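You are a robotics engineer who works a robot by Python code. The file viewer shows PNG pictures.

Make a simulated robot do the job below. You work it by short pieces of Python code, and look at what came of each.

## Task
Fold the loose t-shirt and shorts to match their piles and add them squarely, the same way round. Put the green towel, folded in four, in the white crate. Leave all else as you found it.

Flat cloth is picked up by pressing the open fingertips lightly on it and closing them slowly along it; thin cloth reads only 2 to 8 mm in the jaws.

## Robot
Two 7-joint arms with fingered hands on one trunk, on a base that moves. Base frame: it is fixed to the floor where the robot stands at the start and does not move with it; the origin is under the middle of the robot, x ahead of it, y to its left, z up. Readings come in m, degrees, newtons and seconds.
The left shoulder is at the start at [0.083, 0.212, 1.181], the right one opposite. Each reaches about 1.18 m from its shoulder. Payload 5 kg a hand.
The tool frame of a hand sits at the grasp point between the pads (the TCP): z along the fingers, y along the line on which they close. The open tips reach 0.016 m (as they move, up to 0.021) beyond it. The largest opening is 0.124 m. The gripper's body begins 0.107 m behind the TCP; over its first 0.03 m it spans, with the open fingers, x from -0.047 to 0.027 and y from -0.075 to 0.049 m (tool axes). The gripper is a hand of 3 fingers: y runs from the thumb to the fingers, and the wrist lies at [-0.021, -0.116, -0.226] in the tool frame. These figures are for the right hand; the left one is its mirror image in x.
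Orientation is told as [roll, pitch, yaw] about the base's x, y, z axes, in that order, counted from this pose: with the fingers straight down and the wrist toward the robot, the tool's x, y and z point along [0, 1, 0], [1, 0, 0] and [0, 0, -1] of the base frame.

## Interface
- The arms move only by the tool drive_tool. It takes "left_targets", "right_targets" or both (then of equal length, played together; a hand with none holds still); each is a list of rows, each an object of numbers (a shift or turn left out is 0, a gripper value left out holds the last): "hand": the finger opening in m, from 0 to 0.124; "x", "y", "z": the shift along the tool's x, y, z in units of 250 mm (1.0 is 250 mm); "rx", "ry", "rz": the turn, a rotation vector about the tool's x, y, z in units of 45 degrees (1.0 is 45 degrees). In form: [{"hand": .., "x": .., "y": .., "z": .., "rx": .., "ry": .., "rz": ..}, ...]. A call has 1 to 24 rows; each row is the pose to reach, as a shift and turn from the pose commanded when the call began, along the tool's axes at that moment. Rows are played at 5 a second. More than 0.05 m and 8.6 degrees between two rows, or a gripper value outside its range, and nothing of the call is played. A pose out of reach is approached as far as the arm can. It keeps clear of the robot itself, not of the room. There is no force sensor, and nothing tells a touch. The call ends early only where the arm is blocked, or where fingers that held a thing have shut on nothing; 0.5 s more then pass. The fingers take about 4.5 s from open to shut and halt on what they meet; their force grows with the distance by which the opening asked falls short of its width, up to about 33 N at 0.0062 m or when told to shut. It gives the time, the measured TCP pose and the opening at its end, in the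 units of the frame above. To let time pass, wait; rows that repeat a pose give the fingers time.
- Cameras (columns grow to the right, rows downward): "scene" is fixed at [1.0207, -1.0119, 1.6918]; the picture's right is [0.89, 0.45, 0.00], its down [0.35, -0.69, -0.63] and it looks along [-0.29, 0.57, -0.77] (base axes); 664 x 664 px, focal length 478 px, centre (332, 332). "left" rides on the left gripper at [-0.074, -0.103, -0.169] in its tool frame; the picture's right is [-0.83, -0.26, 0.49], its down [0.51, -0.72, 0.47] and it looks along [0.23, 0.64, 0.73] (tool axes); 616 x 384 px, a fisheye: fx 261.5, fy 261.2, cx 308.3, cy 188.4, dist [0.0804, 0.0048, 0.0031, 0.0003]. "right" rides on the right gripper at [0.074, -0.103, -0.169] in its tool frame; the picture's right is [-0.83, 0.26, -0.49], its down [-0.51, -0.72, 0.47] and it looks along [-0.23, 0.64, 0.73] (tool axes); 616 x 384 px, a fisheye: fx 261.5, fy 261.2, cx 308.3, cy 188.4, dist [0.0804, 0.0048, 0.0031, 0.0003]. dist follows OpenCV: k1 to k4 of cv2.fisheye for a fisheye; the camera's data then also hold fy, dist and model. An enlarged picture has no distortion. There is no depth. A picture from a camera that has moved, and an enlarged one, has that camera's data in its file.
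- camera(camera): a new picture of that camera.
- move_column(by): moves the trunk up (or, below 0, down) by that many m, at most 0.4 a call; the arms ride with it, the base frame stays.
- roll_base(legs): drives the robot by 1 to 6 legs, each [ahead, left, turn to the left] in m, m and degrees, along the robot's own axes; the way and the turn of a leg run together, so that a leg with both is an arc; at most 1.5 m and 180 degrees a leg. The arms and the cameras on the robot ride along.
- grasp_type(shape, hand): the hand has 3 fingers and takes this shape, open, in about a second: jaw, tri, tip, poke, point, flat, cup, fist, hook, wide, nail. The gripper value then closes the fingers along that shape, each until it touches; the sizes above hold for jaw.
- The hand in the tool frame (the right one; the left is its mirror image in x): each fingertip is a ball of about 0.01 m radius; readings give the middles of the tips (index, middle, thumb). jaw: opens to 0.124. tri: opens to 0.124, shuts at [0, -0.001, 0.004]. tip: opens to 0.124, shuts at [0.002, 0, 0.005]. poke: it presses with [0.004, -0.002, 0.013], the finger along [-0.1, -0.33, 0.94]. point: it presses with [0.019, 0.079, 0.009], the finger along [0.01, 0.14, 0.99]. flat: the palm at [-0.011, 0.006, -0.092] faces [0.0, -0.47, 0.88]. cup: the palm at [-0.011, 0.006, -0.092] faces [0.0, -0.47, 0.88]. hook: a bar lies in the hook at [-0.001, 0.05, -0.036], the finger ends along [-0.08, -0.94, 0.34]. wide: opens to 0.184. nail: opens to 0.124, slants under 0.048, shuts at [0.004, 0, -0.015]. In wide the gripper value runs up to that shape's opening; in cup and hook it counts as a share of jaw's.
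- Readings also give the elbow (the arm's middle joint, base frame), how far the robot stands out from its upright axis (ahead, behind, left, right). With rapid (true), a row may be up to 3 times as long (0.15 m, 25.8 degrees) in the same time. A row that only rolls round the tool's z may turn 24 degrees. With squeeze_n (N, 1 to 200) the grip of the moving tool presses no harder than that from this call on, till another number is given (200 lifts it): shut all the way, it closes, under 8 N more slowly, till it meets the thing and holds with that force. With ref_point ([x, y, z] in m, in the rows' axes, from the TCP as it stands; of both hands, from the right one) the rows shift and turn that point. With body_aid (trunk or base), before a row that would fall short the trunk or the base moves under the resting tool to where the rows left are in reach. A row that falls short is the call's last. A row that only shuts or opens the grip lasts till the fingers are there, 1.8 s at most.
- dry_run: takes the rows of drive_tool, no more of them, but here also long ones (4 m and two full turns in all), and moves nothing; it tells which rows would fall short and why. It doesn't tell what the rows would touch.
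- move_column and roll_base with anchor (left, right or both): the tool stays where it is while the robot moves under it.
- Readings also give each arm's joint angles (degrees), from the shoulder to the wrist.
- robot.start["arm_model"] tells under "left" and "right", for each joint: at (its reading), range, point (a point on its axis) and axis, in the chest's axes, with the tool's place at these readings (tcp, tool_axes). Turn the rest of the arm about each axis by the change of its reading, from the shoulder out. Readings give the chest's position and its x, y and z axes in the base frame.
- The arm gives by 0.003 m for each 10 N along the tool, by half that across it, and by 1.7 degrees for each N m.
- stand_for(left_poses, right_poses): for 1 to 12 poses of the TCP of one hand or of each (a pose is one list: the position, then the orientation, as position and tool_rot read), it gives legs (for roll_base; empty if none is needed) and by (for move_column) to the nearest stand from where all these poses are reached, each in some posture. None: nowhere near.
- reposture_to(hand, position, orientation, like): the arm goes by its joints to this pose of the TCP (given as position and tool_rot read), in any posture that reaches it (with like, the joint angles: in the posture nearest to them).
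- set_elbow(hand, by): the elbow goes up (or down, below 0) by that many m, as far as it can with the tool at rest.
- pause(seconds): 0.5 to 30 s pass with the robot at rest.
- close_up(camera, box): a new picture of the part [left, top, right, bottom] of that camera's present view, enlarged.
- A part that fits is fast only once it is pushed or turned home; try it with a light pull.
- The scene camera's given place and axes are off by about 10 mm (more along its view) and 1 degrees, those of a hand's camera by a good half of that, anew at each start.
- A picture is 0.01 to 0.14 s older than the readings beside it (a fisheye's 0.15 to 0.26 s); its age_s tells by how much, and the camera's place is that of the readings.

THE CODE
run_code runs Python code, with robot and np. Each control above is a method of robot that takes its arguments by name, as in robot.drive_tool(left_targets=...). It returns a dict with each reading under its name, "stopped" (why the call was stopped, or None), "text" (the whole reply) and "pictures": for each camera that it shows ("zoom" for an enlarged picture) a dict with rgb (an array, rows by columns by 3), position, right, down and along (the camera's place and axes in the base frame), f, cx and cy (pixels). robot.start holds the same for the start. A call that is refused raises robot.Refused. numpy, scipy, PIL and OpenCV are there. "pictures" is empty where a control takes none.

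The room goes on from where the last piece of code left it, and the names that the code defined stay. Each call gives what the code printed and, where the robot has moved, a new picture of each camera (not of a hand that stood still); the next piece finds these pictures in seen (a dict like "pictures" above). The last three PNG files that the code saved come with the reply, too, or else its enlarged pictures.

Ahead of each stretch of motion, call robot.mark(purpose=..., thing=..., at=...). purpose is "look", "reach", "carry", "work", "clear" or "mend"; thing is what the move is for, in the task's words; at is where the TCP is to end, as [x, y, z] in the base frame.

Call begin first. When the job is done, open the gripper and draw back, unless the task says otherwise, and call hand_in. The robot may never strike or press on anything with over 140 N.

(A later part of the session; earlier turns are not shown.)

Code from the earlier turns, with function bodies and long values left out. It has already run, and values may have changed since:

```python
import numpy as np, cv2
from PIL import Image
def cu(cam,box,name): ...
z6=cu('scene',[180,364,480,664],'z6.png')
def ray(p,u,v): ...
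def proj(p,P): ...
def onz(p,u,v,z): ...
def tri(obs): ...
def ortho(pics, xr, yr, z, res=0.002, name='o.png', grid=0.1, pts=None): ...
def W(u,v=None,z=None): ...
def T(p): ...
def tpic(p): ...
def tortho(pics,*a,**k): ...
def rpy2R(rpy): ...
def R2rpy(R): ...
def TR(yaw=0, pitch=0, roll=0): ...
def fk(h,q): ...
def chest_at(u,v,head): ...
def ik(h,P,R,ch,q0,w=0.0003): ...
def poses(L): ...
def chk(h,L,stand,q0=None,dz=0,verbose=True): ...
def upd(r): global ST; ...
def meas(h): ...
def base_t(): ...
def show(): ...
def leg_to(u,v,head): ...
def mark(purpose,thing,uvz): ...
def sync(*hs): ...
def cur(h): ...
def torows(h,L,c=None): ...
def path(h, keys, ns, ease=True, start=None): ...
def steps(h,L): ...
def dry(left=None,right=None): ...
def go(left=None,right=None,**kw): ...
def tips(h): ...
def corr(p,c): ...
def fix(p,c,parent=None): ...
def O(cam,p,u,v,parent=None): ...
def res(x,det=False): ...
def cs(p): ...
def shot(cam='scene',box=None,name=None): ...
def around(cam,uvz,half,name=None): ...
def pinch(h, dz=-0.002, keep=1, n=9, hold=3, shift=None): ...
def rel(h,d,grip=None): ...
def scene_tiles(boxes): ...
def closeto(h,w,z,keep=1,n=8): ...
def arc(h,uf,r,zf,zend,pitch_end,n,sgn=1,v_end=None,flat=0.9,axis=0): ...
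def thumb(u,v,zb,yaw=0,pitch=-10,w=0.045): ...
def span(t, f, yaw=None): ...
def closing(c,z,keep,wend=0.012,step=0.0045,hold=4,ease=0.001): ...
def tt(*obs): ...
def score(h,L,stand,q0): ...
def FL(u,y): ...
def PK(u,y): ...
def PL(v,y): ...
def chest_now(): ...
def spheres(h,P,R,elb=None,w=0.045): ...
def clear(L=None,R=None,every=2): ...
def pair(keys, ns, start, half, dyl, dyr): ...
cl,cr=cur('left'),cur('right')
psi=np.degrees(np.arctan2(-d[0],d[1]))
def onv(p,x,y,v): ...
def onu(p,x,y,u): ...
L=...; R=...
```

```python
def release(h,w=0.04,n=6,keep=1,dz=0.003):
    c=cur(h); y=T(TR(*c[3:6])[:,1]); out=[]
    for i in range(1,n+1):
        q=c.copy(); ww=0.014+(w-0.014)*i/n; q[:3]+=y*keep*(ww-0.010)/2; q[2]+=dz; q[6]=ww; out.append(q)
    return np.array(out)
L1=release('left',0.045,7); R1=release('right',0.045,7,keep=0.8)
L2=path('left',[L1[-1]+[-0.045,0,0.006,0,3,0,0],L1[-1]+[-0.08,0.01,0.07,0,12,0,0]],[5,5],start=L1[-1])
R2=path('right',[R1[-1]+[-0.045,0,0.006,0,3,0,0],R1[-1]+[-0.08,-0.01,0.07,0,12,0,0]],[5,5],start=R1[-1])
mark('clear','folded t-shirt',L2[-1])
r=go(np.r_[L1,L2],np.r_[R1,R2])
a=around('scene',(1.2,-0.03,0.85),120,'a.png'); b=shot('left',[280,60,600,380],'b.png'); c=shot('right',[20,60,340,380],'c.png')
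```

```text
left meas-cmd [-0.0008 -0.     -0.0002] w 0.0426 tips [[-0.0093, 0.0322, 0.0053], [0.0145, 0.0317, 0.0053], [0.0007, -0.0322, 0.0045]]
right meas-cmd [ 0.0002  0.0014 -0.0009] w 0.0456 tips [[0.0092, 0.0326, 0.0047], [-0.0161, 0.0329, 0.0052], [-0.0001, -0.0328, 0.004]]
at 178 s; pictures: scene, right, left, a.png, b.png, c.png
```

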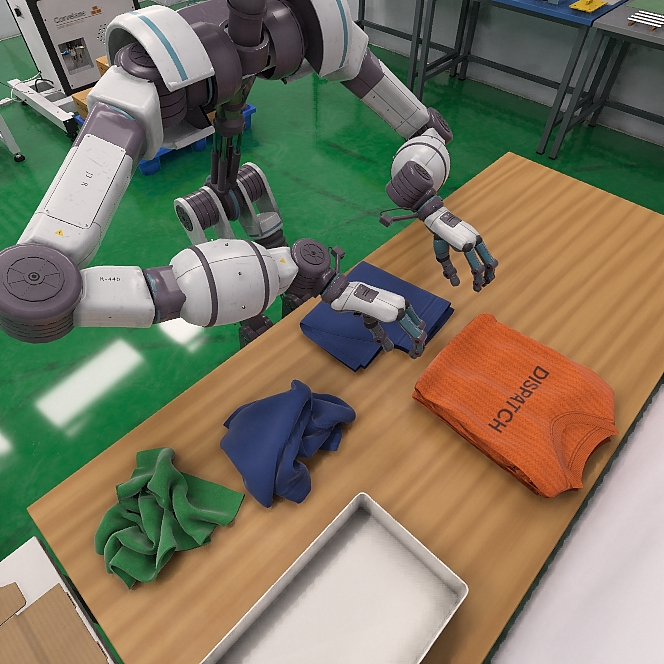

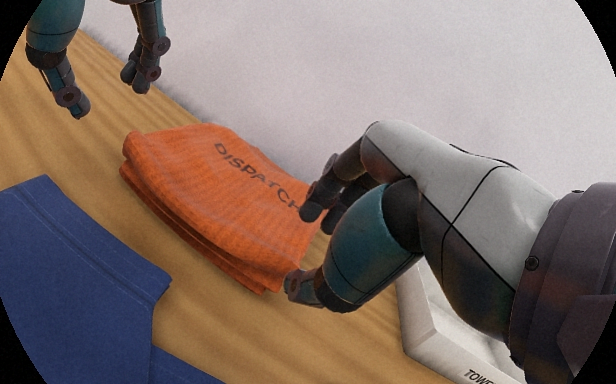

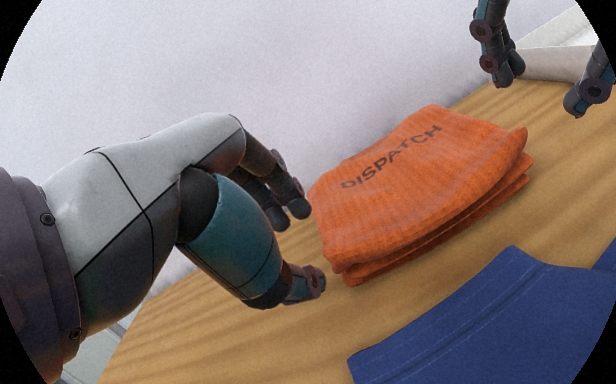

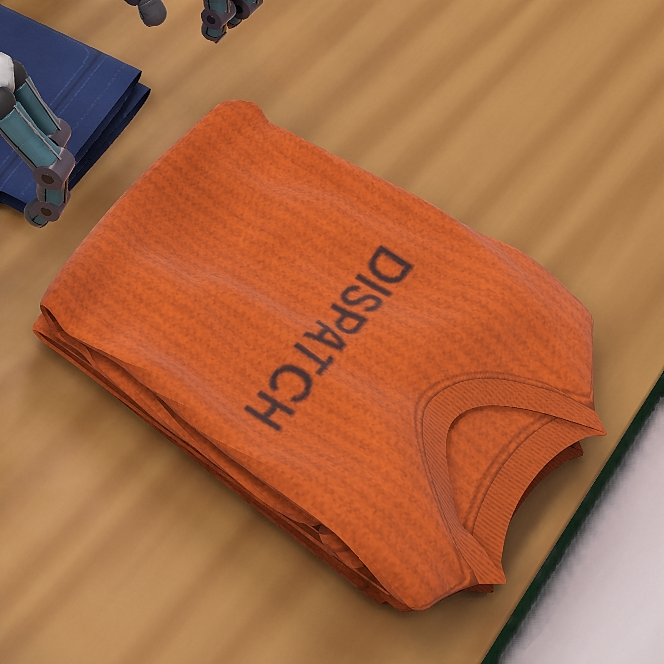

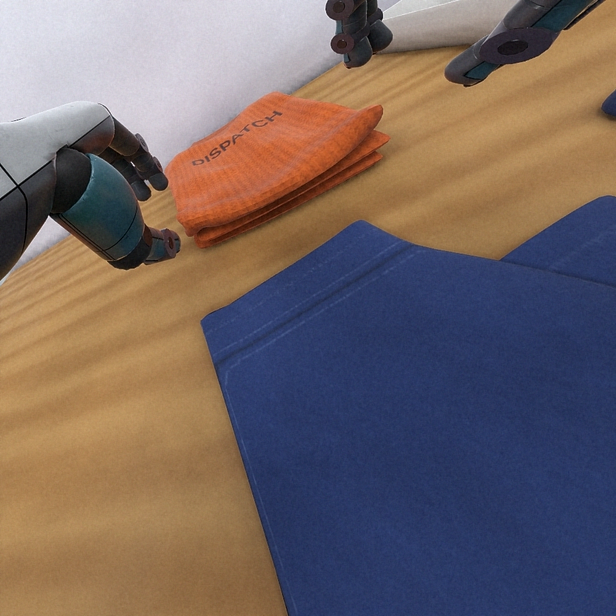

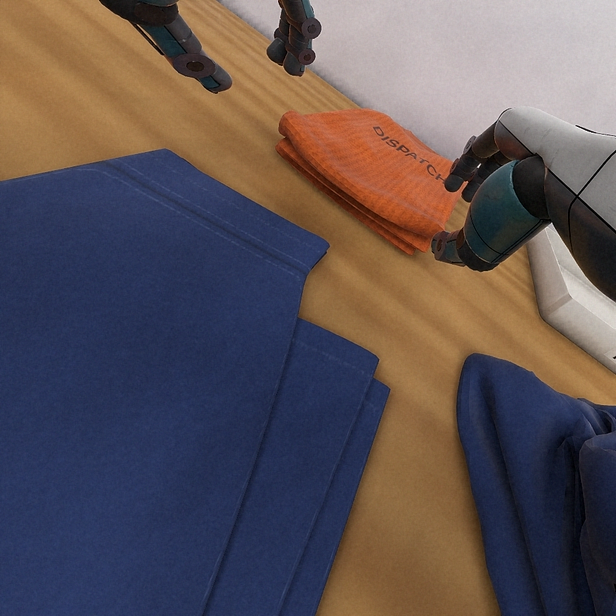

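```python
def enh(p,name,g=0.6):
    im=p['rgb'].astype(np.float32)/255; im=np.clip(im*1.35,0,1)**g
    lab=cv2.cvtColor((im*255).astype(np.uint8),cv2.COLOR_RGB2LAB); lab[...,0]=cv2.createCLAHE(3.0,(4,4)).apply(lab[...,0])
    Image.fromarray(cv2.cvtColor(lab,cv2.COLOR_LAB2RGB)).save(name); return p
s1=enh(shot('scene',[265,370,375,480]),'a.png');s2=enh(shot('scene',[225,410,335,520]),'b.png');s3=enh(shot('scene',[205,375,315,485]),'c.png')
```

```text
at 178 s; pictures: a.png, b.png, c.png
```

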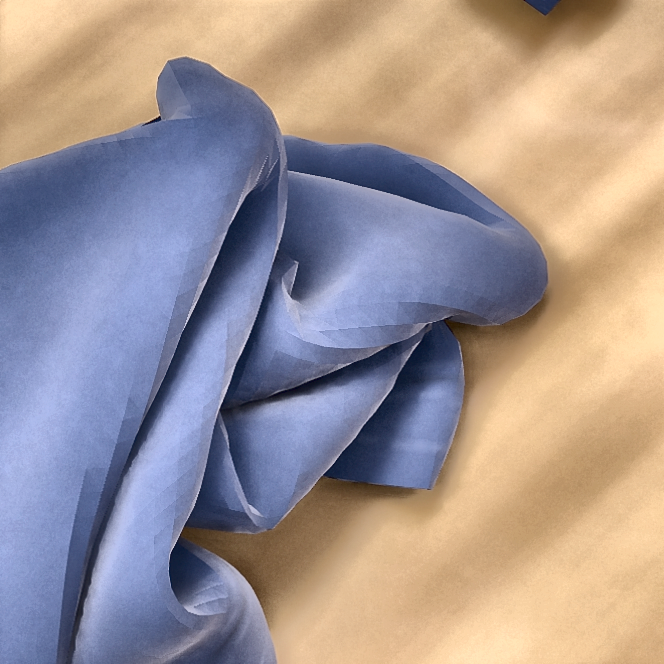

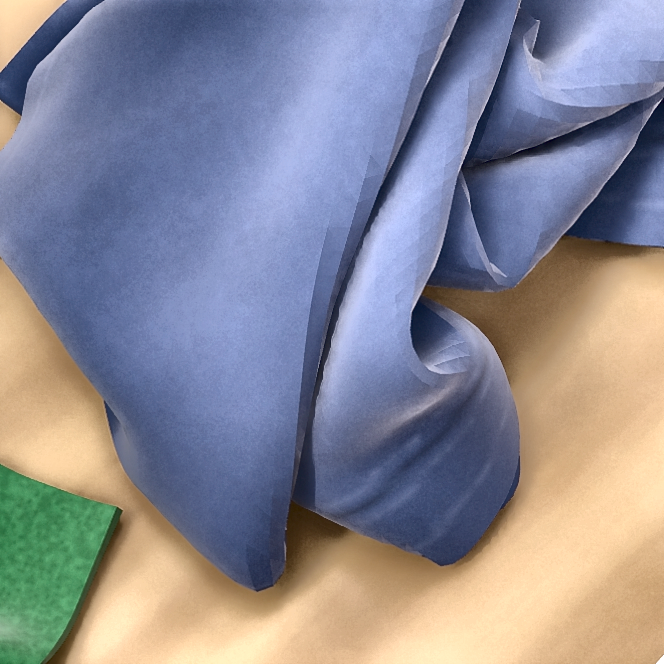

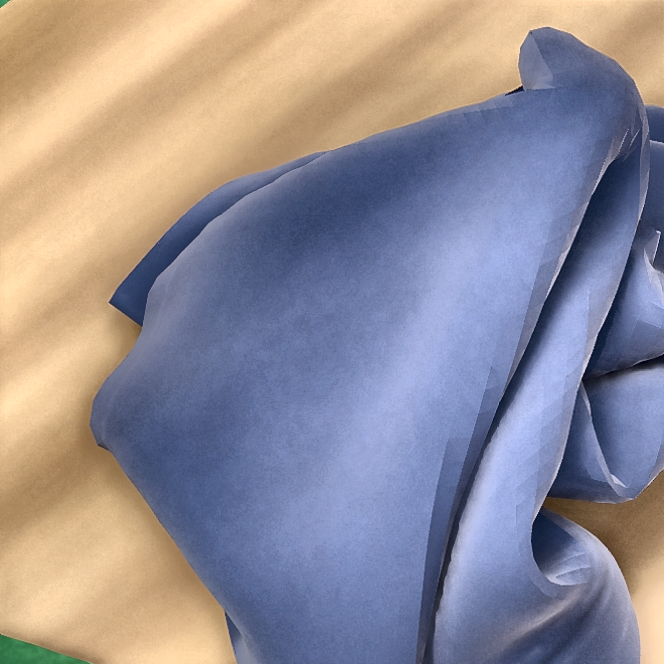

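```python
sync()
print(T(onz(s2,445,565,0.805)),T(onz(s2,520,460,0.81)),T(onz(s2,300,505,0.81)))
R=path('right',[(0.97,-0.3,0.99,5,-15,0,0.06),(0.99,-0.50,0.97,0,-5,0,0.06)],[7,8])
clear(None,R); dry(None,R)
mark('reach','loose shorts, waistband corner',(0.98,-0.49,0.83))
r=go(right=R)
b=enh(shot('right',[120,150,350,380]),'b.png'); a=enh(shot('scene',[225,410,335,520]),'a.png')
```

```text
[ 1.01  -0.491  0.805] [ 1.0048 -0.4526  0.81  ] [ 0.965  -0.5103  0.81  ]
gap (np.float64(0.109), 0, 8, 8) max u (np.float64(1.067), 'right', 14, 2) lowest body (np.float64(0.911), 'left', 0, 14)
every row is in reach
right fingertips at the last pose, as now bent (base frame): [[0.836, -0.766, 0.969], [0.829, -0.79, 0.969], [0.772, -0.756, 0.964]]
right meas-cmd [-0.0005 -0.0003  0.0013] w 0.0598 tips [[0.0086, 0.0391, 0.0056], [-0.0159, 0.0402, 0.0059], [-0.0001, -0.0413, 0.0038]]
at 181 s; pictures: scene, right, b.png, a.png
```

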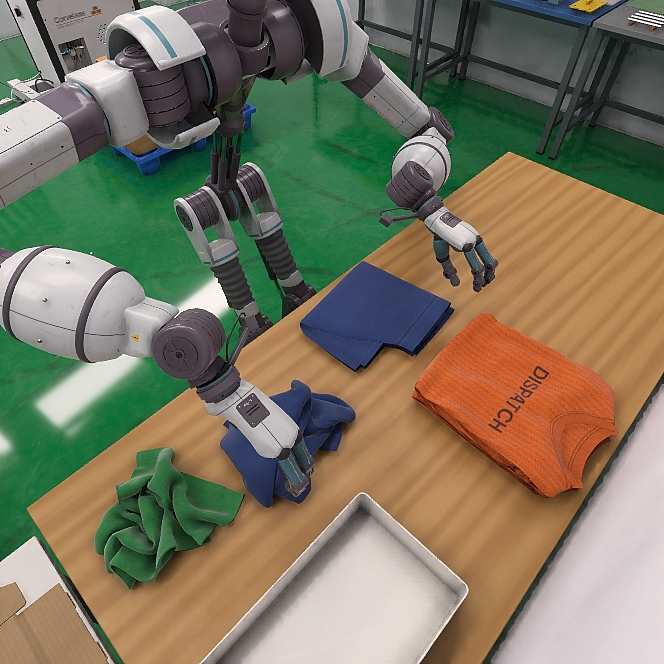

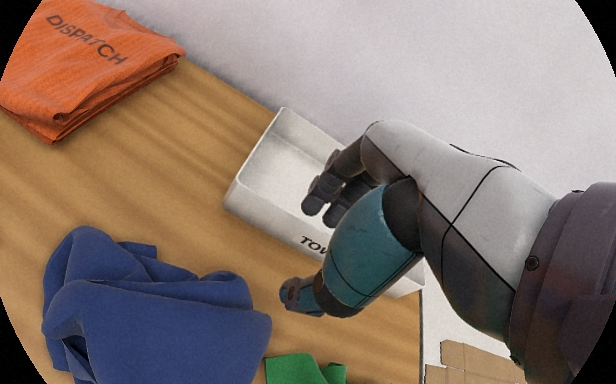

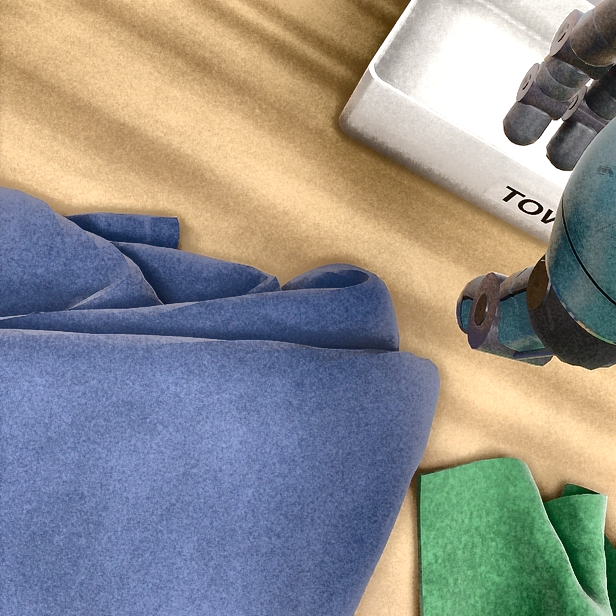

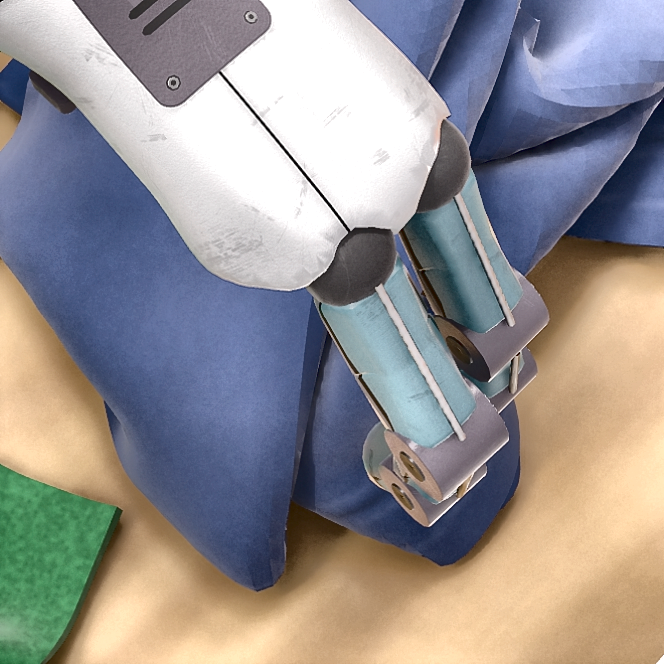

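```python
b2=enh(shot('right',[190,240,290,340]),'b.png')
print('dimple',tt((s2,440,368),(b,362,283)),tt((s2,415,335),(b,345,286)))
print('hem corner',tt((s1,430,488),(b,177,217)))
print('big tip',tt((s2,262,588),(b,437,365)))
print('towel corner',tt((s2,122,510),(b,421,475)))
z6c=cs(z6); pr=shot('right')
print('crate near-left top',tt((z6c,402,286),(b,371,68)),'far-left top',tt((z6c,637,499),(pr,284,107)))
print('crate bottom corner',T(onz(b,341,125,0.80)), 'right bottom',T(onz(pr,395,297,0.80)),'right top',T(onz(pr,424,287,0.87)))
tortho([pr,b],(0.75,1.15),(-0.65,-0.25),0.84,res=0.0006,name='or.png',grid=0.05);
```

```text
dimple (array([ 0.9817, -0.4692,  0.868 ]), [0.0059, 0.0059]) (array([ 0.9726, -0.4649,  0.8734]), [0.0017, 0.0017])
hem corner (array([ 0.9906, -0.3724,  0.8147]), [0.0043, 0.0043])
big tip (array([ 0.9763, -0.5403,  0.8193]), [0.0039, 0.0039])
towel corner (array([ 0.9252, -0.5525,  0.8147]), [0.0031, 0.0031])
crate near-left top (array([ 1.0977, -0.4195,  0.8766]), [0.0018, 0.0018]) far-left top (array([ 1.3175, -0.4195,  0.8722]), [0.0026, 0.0026])
crate bottom corner [ 1.1012 -0.4233  0.8   ] right bottom [ 1.1019 -0.7819  0.8   ] right top [ 1.0997 -0.7823  0.87  ]
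at 181 s; pictures: b.png, or.png
```

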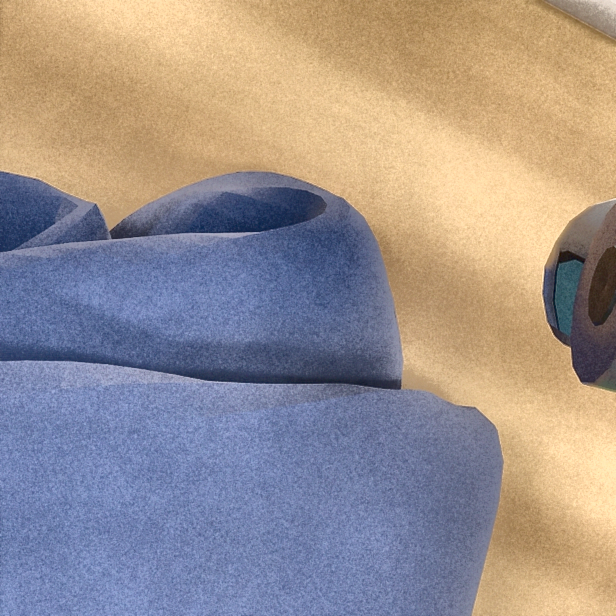

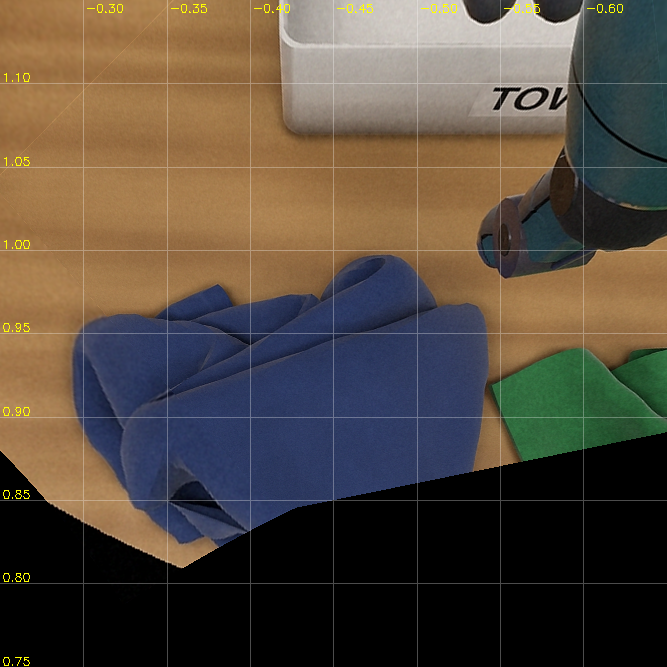

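```python
sync('right')
R1=path('right',[(0.995,-0.485,0.90,80,0,0,0.07),(0.991,-0.482,0.821,88,0,0,0.07)],[14,7])
clear(None,R1); dry(None,R1)
r=go(right=R1)
a=enh(shot('scene',[235,420,345,530]),'a.png'); b=enh(shot('right',[200,150,380,330]),'b.png')
```

```text
gap (np.float64(0.421), 0, 8, 8) max u (np.float64(1.068), 'right', 20, 7) lowest body (np.float64(0.861), 'right', 20, 4)
every row is in reach
right fingertips at the last pose, as now bent (base frame): [[0.813, -0.708, 0.816], [0.837, -0.715, 0.816], [0.796, -0.786, 0.817]]
right meas-cmd [-0.0001  0.0003 -0.0007] w 0.0683 tips [[0.0092, 0.0441, 0.0046], [-0.0159, 0.0441, 0.0052], [-0.0001, -0.0447, 0.0041]]
at 186 s; pictures: scene, right, a.png, b.png
```

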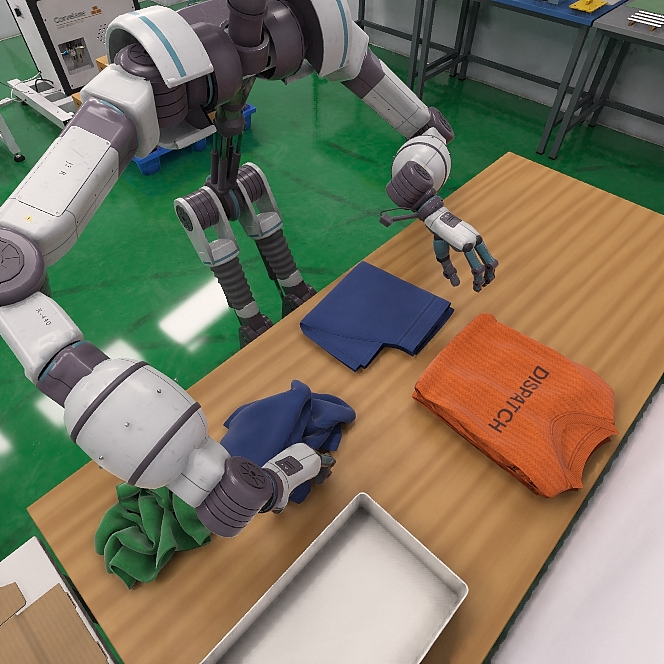

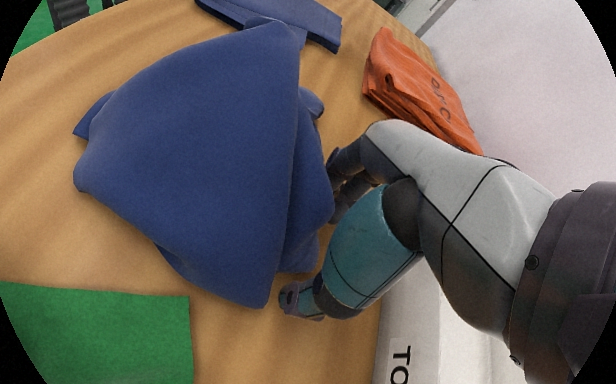

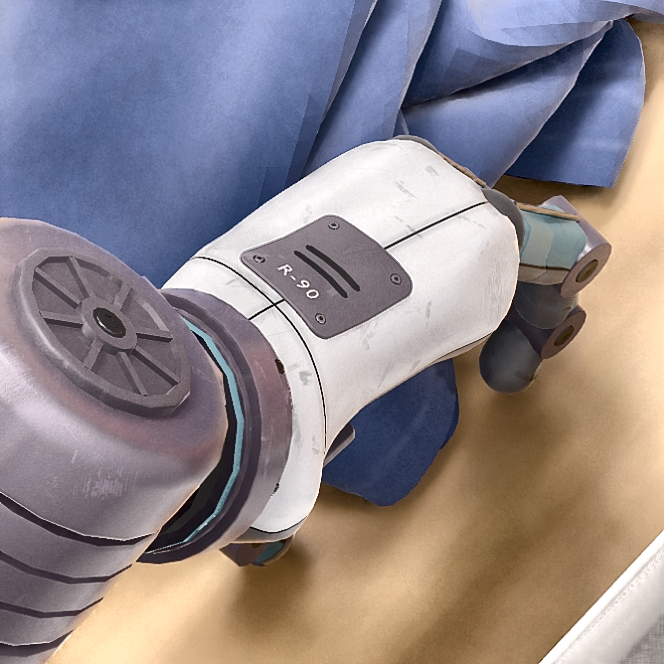

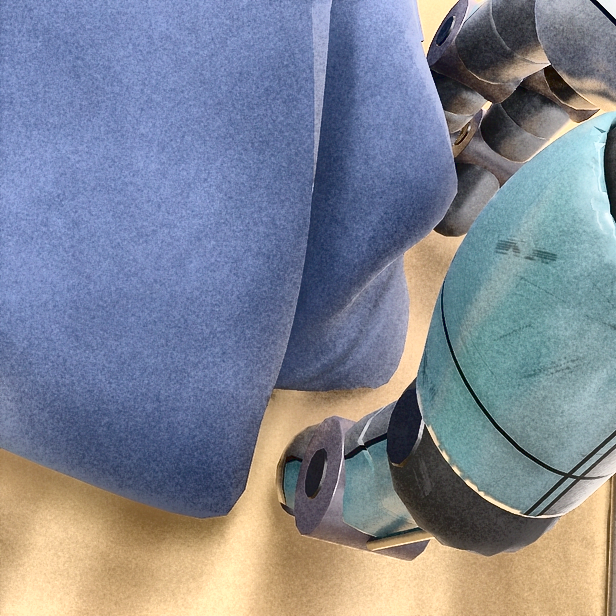

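```python
c=np.array([0.988,-0.48,0.8165,88,0,0,0.065])
R2=np.r_[[c],closing(c,0.8155,0,step=0.0055)]
mark('work','loose shorts, pinch the waistband',R2[-1])
r=go(right=R2,squeeze_n=11)
R3=path('right',[(0.975,-0.47,0.90,80,-3,0,0),(0.94,-0.43,1.05,60,-10,0,0)],[5,6])
mark('carry','loose shorts, lift them to hang',(0.95,-0.1,1.45))
r=go(right=R3)
a=enh(around('scene',(0.93,-0.42,0.95),100),'a.png'); b=enh(shot('right',[150,150,380,380]),'b.png')
```

```text
right meas-cmd [-0.0005  0.0005 -0.0004] w 0.0124 tips [[0.0084, 0.013, 0.0046], [-0.0163, 0.0139, 0.0044], [0.002, -0.0106, 0.0019]]
right meas-cmd [ 0.0004 -0.0003 -0.0002] w 0.0069 tips [[0.0091, 0.0118, 0.005], [-0.0153, 0.0128, 0.0039], [0.0, -0.0108, 0.003]]
at 193 s; pictures: scene, right, a.png, b.png
```

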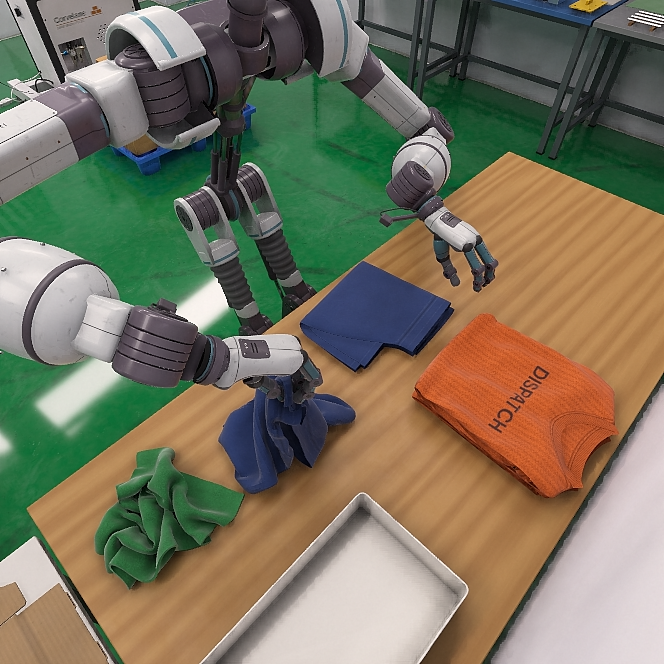

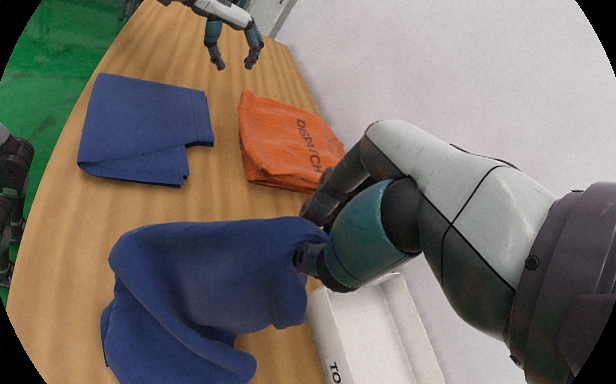

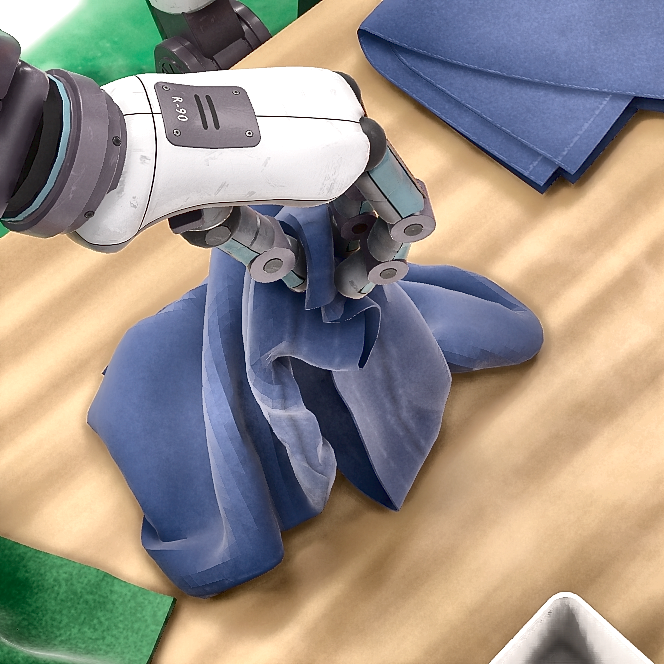

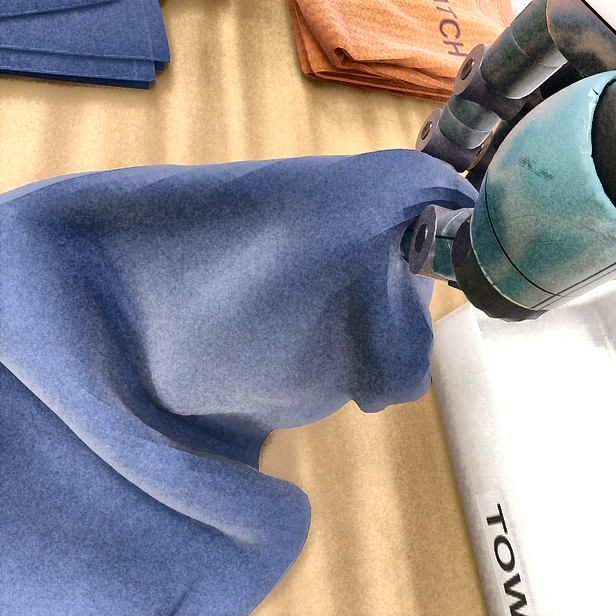

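```python
R3=path('right',[(0.92,-0.39,1.24,20,-35,0,0)],[11])
clear(None,R3); dry(None,R3)
r=go(right=R3); show()
a=enh(around('scene',(0.92,-0.39,1.08),110),'a.png'); b=enh(shot('left'),'c.png')
```

```text
gap (np.float64(0.403), 0, 8, 2) max u (np.float64(1.028), 'left', 10, 2) lowest body (np.float64(0.914), 'left', 0, 14)
every row is in reach
right fingertips at the last pose, as now bent (base frame): [[0.781, -0.63, 1.243], [0.781, -0.654, 1.243], [0.761, -0.64, 1.231]]
right meas-cmd [ 0.0005 -0.0003 -0.0005] w 0.0067 tips [[0.0086, 0.011, 0.0059], [-0.0153, 0.0128, 0.0039], [-0.0011, -0.0111, 0.0039]]
left uvz [0.9688 0.0898 0.941 ] yaw,pitch,roll [ -2.1 -28.2  -0. ] w 0.0426 q [ 43  44 -49 132  -9 -74  63] elb [0.55 0.5  0.98]
right uvz [ 0.9205 -0.3903  1.2395] yaw,pitch,roll [ 19.9 -34.9   0. ] w 0.0067 q [119 100 -90 136  63 -30  34] elb [ 0.34 -0.72  1.3 ]
base [ 0.3399 -0.0287  0.    ] chest [ 0.3704 -0.0268  1.3157] t 195.9
at 196 s; pictures: scene, right, a.png, c.png
```

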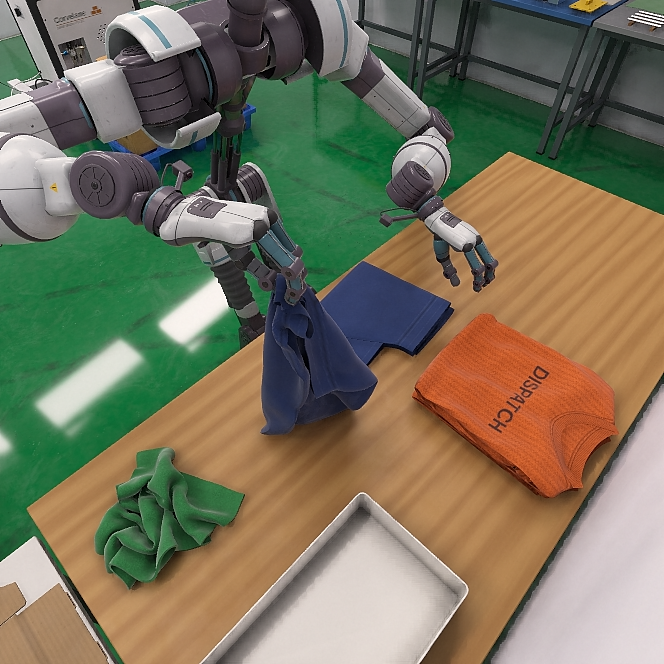

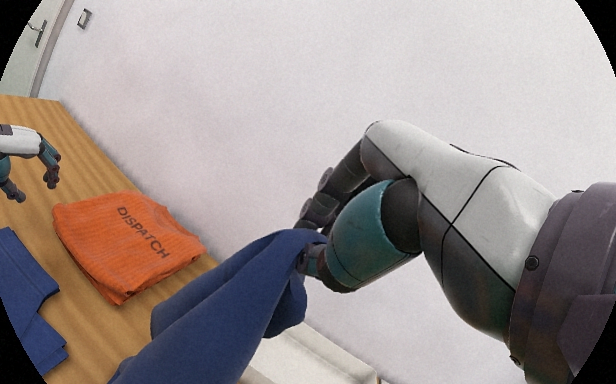

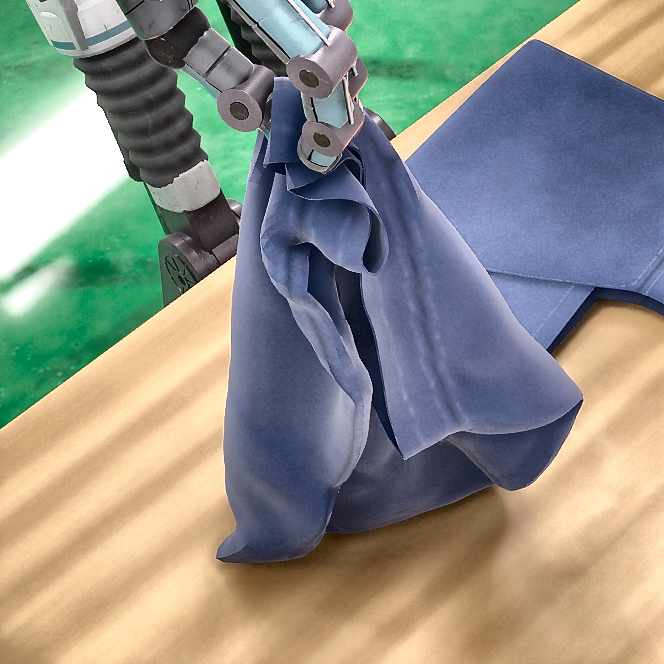

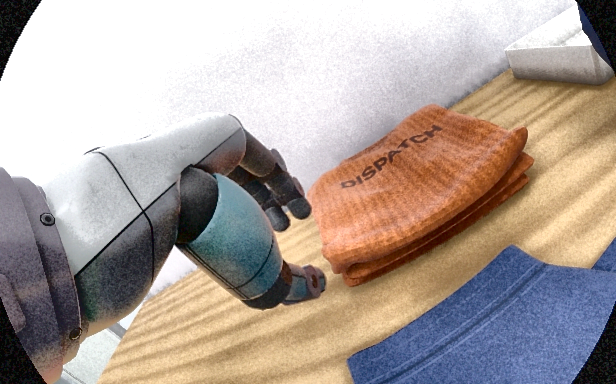

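```python
for z in(1.05,1.0,0.95,0.9):
    print(z,'corner',T(onz(a,405,458,z)),'band end',T(onz(a,462,432,z)),'seam',T(onz(a,582,400,z)),'low',T(onz(a,515,490,z)))
print('pinch px',proj(a,meas('right')[0]), proj(a,W(0.92,-0.39,1.0)),proj(a,W(0.92,-0.39,0.8)))
ah=a
```

```text
1.05 corner [ 0.9882 -0.4054  1.05  ] band end [ 0.999 -0.373  1.05 ] seam [ 1.0322 -0.3132  1.05  ] low [ 1.0429 -0.3799  1.05  ]
1.0 corner [ 0.9663 -0.3842  1.    ] band end [ 0.9779 -0.3493  1.    ] seam [ 1.0137 -0.285   1.    ] low [ 1.0252 -0.3567  1.    ]
0.95 corner [ 0.9445 -0.3629  0.95  ] band end [ 0.9569 -0.3256  0.95  ] seam [ 0.9953 -0.2567  0.95  ] low [ 1.0075 -0.3336  0.95  ]
0.9 corner [ 0.9226 -0.3417  0.9   ] band end [ 0.9359 -0.3018  0.9   ] seam [ 0.9768 -0.2284  0.9   ] low [ 0.9898 -0.3104  0.9   ]
pinch px [314.1862 126.088 ] [340.633  416.7376] [355.2808 576.5961]
at 196 s; pictures: none, as the robot has not moved
```

```python
R3=path('right',[(0.95,-0.38,1.38,0,-42,0,0),(1.0,-0.33,1.47,-25,-45,0,0)],[6,7])
clear(None,R3); dry(None,R3)
mark('carry','loose shorts, to the free part of the table',(0.9,0.55,0.88))
r=go(right=R3); show()
a=enh(around('scene',(1.0,-0.33,1.15),150),'a.png'); b=enh(shot('left'),'c.png')
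```

```text
gap (np.float64(0.437), 0, 8, 0) max u (np.float64(1.039), 'right', 12, 2) lowest body (np.float64(0.914), 'left', 0, 14)
every row is in reach
right fingertips at the last pose, as now bent (base frame): [[0.876, -0.607, 1.474], [0.862, -0.625, 1.476], [0.858, -0.603, 1.46]]
right meas-cmd [ 0.0006 -0.0005 -0.0002] w 0.0065 tips [[0.0077, 0.0115, 0.0047], [-0.0153, 0.0128, 0.0039], [-0.0013, -0.0107, 0.003]]
left uvz [0.9688 0.0898 0.9412] yaw,pitch,roll [ -2.1 -28.2  -0. ] w 0.0426 q [ 44  44 -49 132  -9 -74  63] elb [0.55 0.5  0.98]
right uvz [ 1.0006 -0.3305  1.4698] yaw,pitch,roll [-25.1 -44.8   0.1] w 0.0065 q [ 136   62  -82  130   35 -100   77] elb [ 0.62 -0.64  1.42]
base [ 0.3399 -0.0287  0.    ] chest [ 0.3709 -0.027   1.3147] t 201.9
at 202 s; pictures: scene, right, a.png, c.png
```

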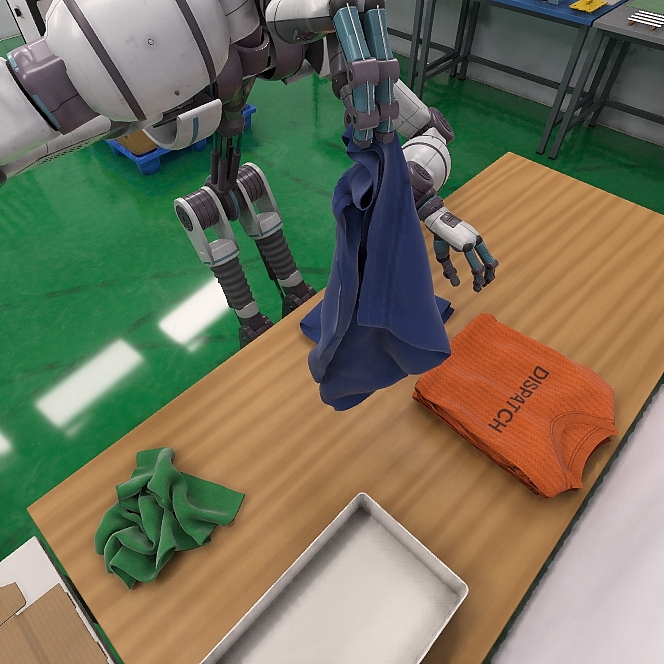

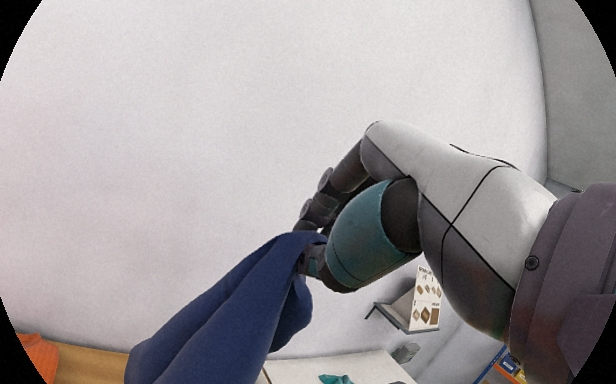

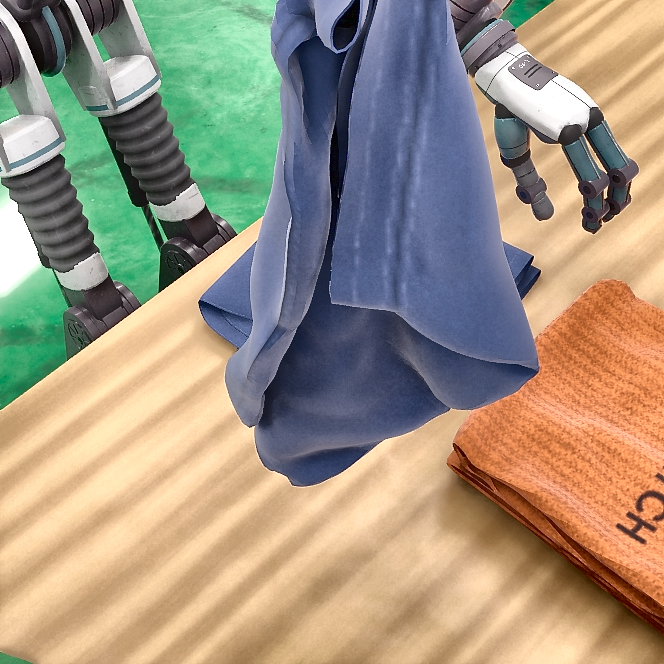

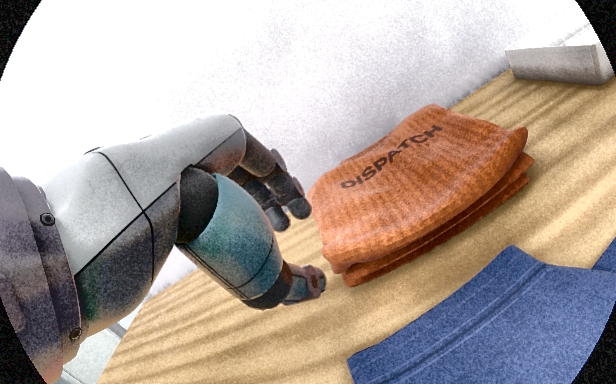

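```python
for z in(1.25,1.2,1.15): print(z,T(onz(a,330,302,z)),T(onz(a,395,310,z)),T(onz(a,537,372,z-0.05)))
for z in(1.0,0.95,0.9): print(z,T(onz(a,305,485,z)))
r=upd(robot.roll_base(legs=[leg_to(0.25,0.66,0)])); sync(); show()
a=enh(around('scene',(0.91,0.36,1.2),110),'a.png')
```

```text
1.25 [ 1.0336 -0.3779  1.25  ] [ 1.0639 -0.3571  1.25  ] [ 1.1324 -0.3004  1.2   ]
1.2 [ 1.0072 -0.3442  1.2   ] [ 1.0408 -0.3212  1.2   ] [ 1.1183 -0.2625  1.15  ]
1.15 [ 0.9807 -0.3106  1.15  ] [ 1.0177 -0.2853  1.15  ] [ 1.1043 -0.2245  1.1   ]
1.0 [ 1.009  -0.3609  1.    ]
0.95 [ 0.9901 -0.338   0.95  ]
0.9 [ 0.9713 -0.3151  0.9   ]
left uvz [0.8772 0.7866 0.9406] yaw,pitch,roll [ -1.7 -28.1  -0.1] w 0.0426 q [ 44  44 -49 132  -9 -74  63] elb [0.46 1.19 0.98]
right uvz [0.9123 0.3664 1.4692] yaw,pitch,roll [-24.6 -44.8  -0.1] w 0.0065 q [ 136   62  -82  130   35 -100   77] elb [0.53 0.05 1.42]
base [0.2476 0.6634 0.6   ] chest [0.28   0.6658 1.3149] t 211.4
at 212 s; pictures: scene, right, left, a.png
```

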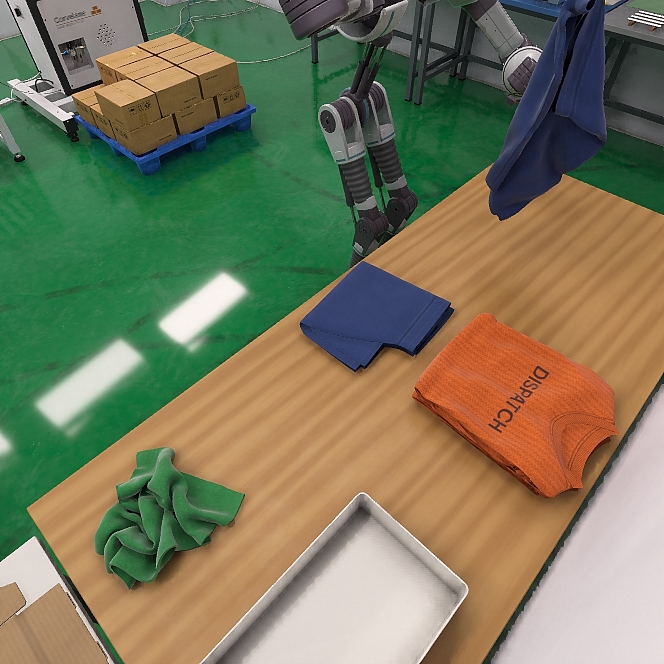

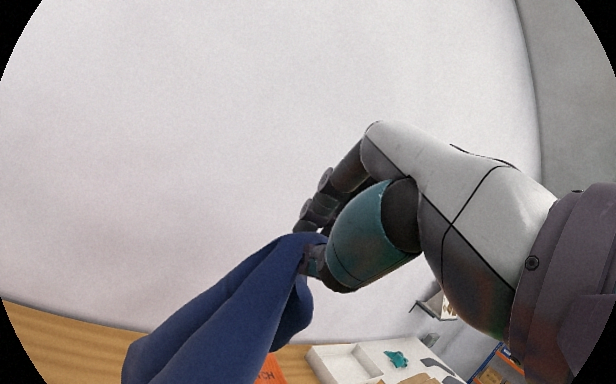

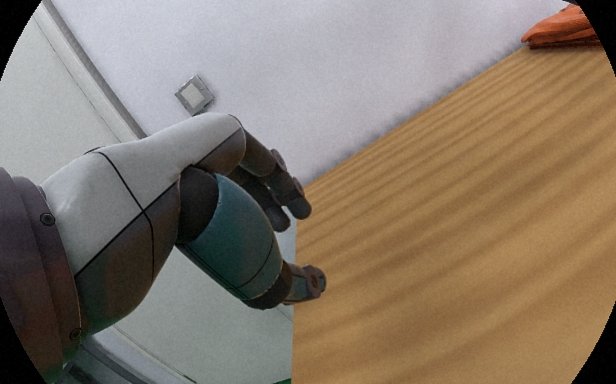

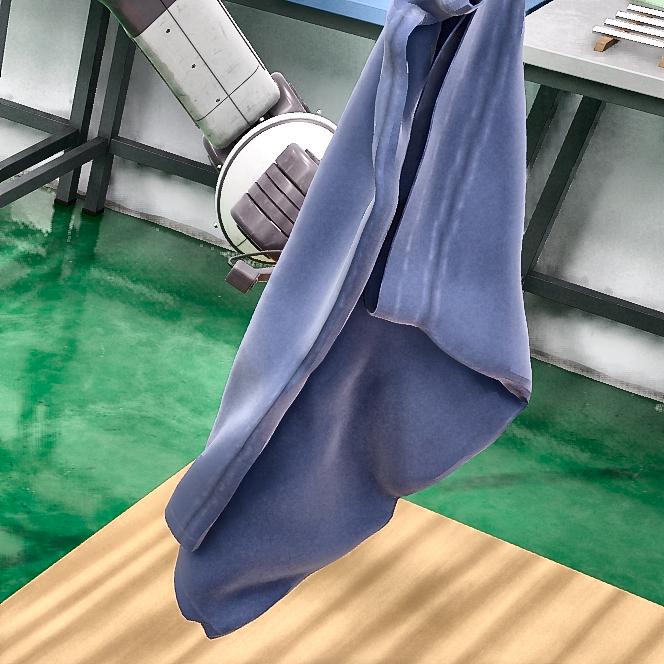

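```python
for z in(1.25,1.2,1.15): print(z,T(onz(a,374,315,z)),T(onz(a,528,400,z-0.05)))
Ra=path('right',[(0.90,0.47,1.31,-42,-30,0,0),(0.905,0.36,1.13,-52,-15,0,0),(0.905,0.35,1.075,-52,-12,0,0)],[8,8,3])
Rb=path('right',[(0.89,0.44,0.99,-52,-10,0,0),(0.875,0.565,0.885,-50,-8,0,0)],[5,7],start=Ra[-1])
clear(None,np.r_[Ra,Rb]); dry(None,Ra)
r=go(right=Ra)
a=enh(around('scene',(0.91,0.38,0.92),90),'a.png')
```

```text
1.25 [0.9531 0.2994 1.25  ] [1.0494 0.3688 1.2   ]
1.2 [0.9177 0.4075 1.2   ] [1.0271 0.4731 1.15  ]
1.15 [0.8824 0.5157 1.15  ] [1.0048 0.5774 1.1   ]
gap (np.float64(0.014), 30, 8, 7) max u (np.float64(0.956), 'right', 18, 2) lowest body (np.float64(0.913), 'left', 0, 14)
every row is in reach
right fingertips at the last pose, as now bent (base frame): [[0.978, 0.065, 1.074], [0.957, 0.055, 1.074], [0.961, 0.082, 1.07]]
right meas-cmd [-0.0009 -0.0013 -0.0009] w 0.0063 tips [[0.0077, 0.0115, 0.0047], [-0.0152, 0.0124, 0.0039], [-0.0013, -0.0107, 0.003]]
at 219 s; pictures: scene, right, a.png
```

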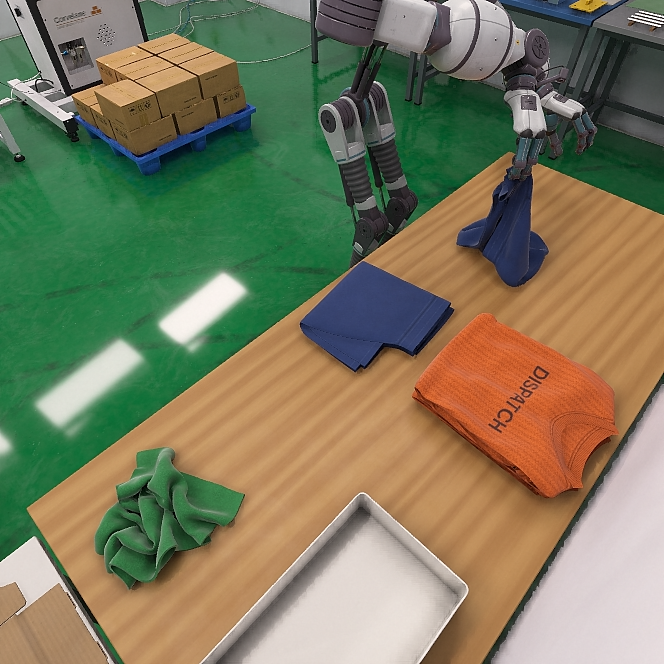

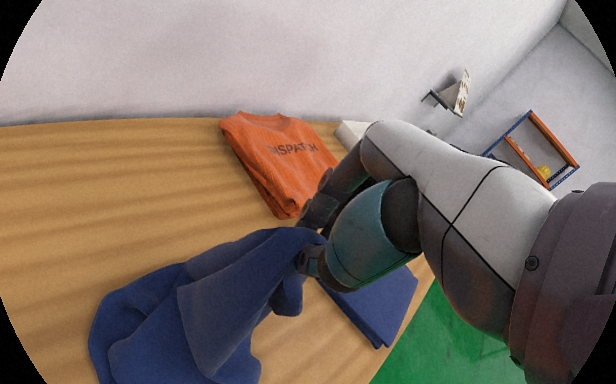

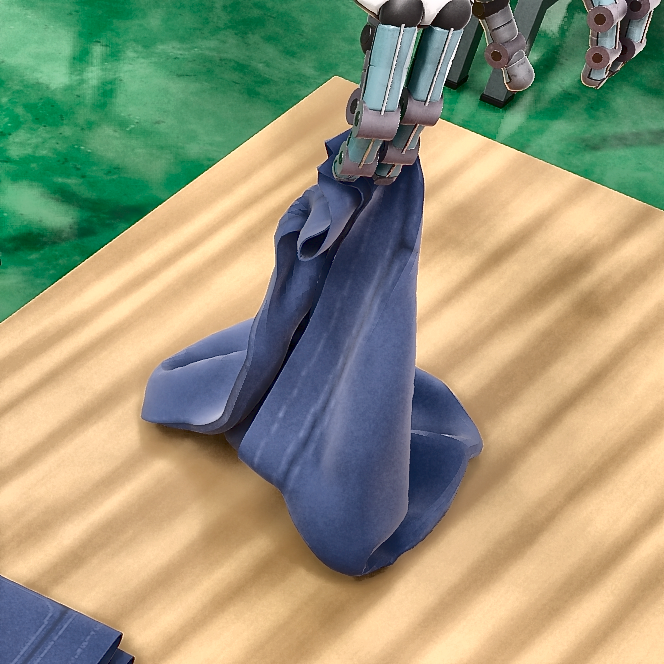

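```python
Rb=path('right',[(0.895,0.40,1.0,-52,-10,0,0),(0.89,0.535,0.89,-50,-8,0,0)],[5,7])
Lb=path('left',[(0.87,0.83,0.96,-15,-12,0,0.045)],[12])
clear(Lb,Rb); dry(Lb,Rb)
r=go(Lb,Rb)
a=enh(around('scene',(0.91,0.42,0.84),75),'a.png'); b=enh(shot('left',[300,60,616,376]),'b.png')
```

```text
gap (np.float64(0.089), 11, 8, 7) max u (np.float64(0.955), 'right', 0, 2) lowest body (np.float64(0.918), 'left', 0, 14)
every row is in reach
left fingertips at the last pose, as now bent (base frame): [[1.095, 0.518, 0.962], [1.107, 0.538, 0.962], [1.046, 0.56, 0.95]]
right fingertips at the last pose, as now bent (base frame): [[1.018, 0.247, 0.888], [0.997, 0.237, 0.888], [1.0, 0.264, 0.886]]
left meas-cmd [-0.001  -0.0015  0.0008] w 0.0426 tips [[-0.0093, 0.0322, 0.0053], [0.0145, 0.0317, 0.0053], [0.0007, -0.0322, 0.0045]]
right meas-cmd [-0.001  -0.0002  0.0001] w 0.0063 tips [[0.0079, 0.0103, 0.0039], [-0.0152, 0.0124, 0.0039], [-0.0013, -0.0107, 0.003]]
at 222 s; pictures: scene, right, left, a.png, b.png
```

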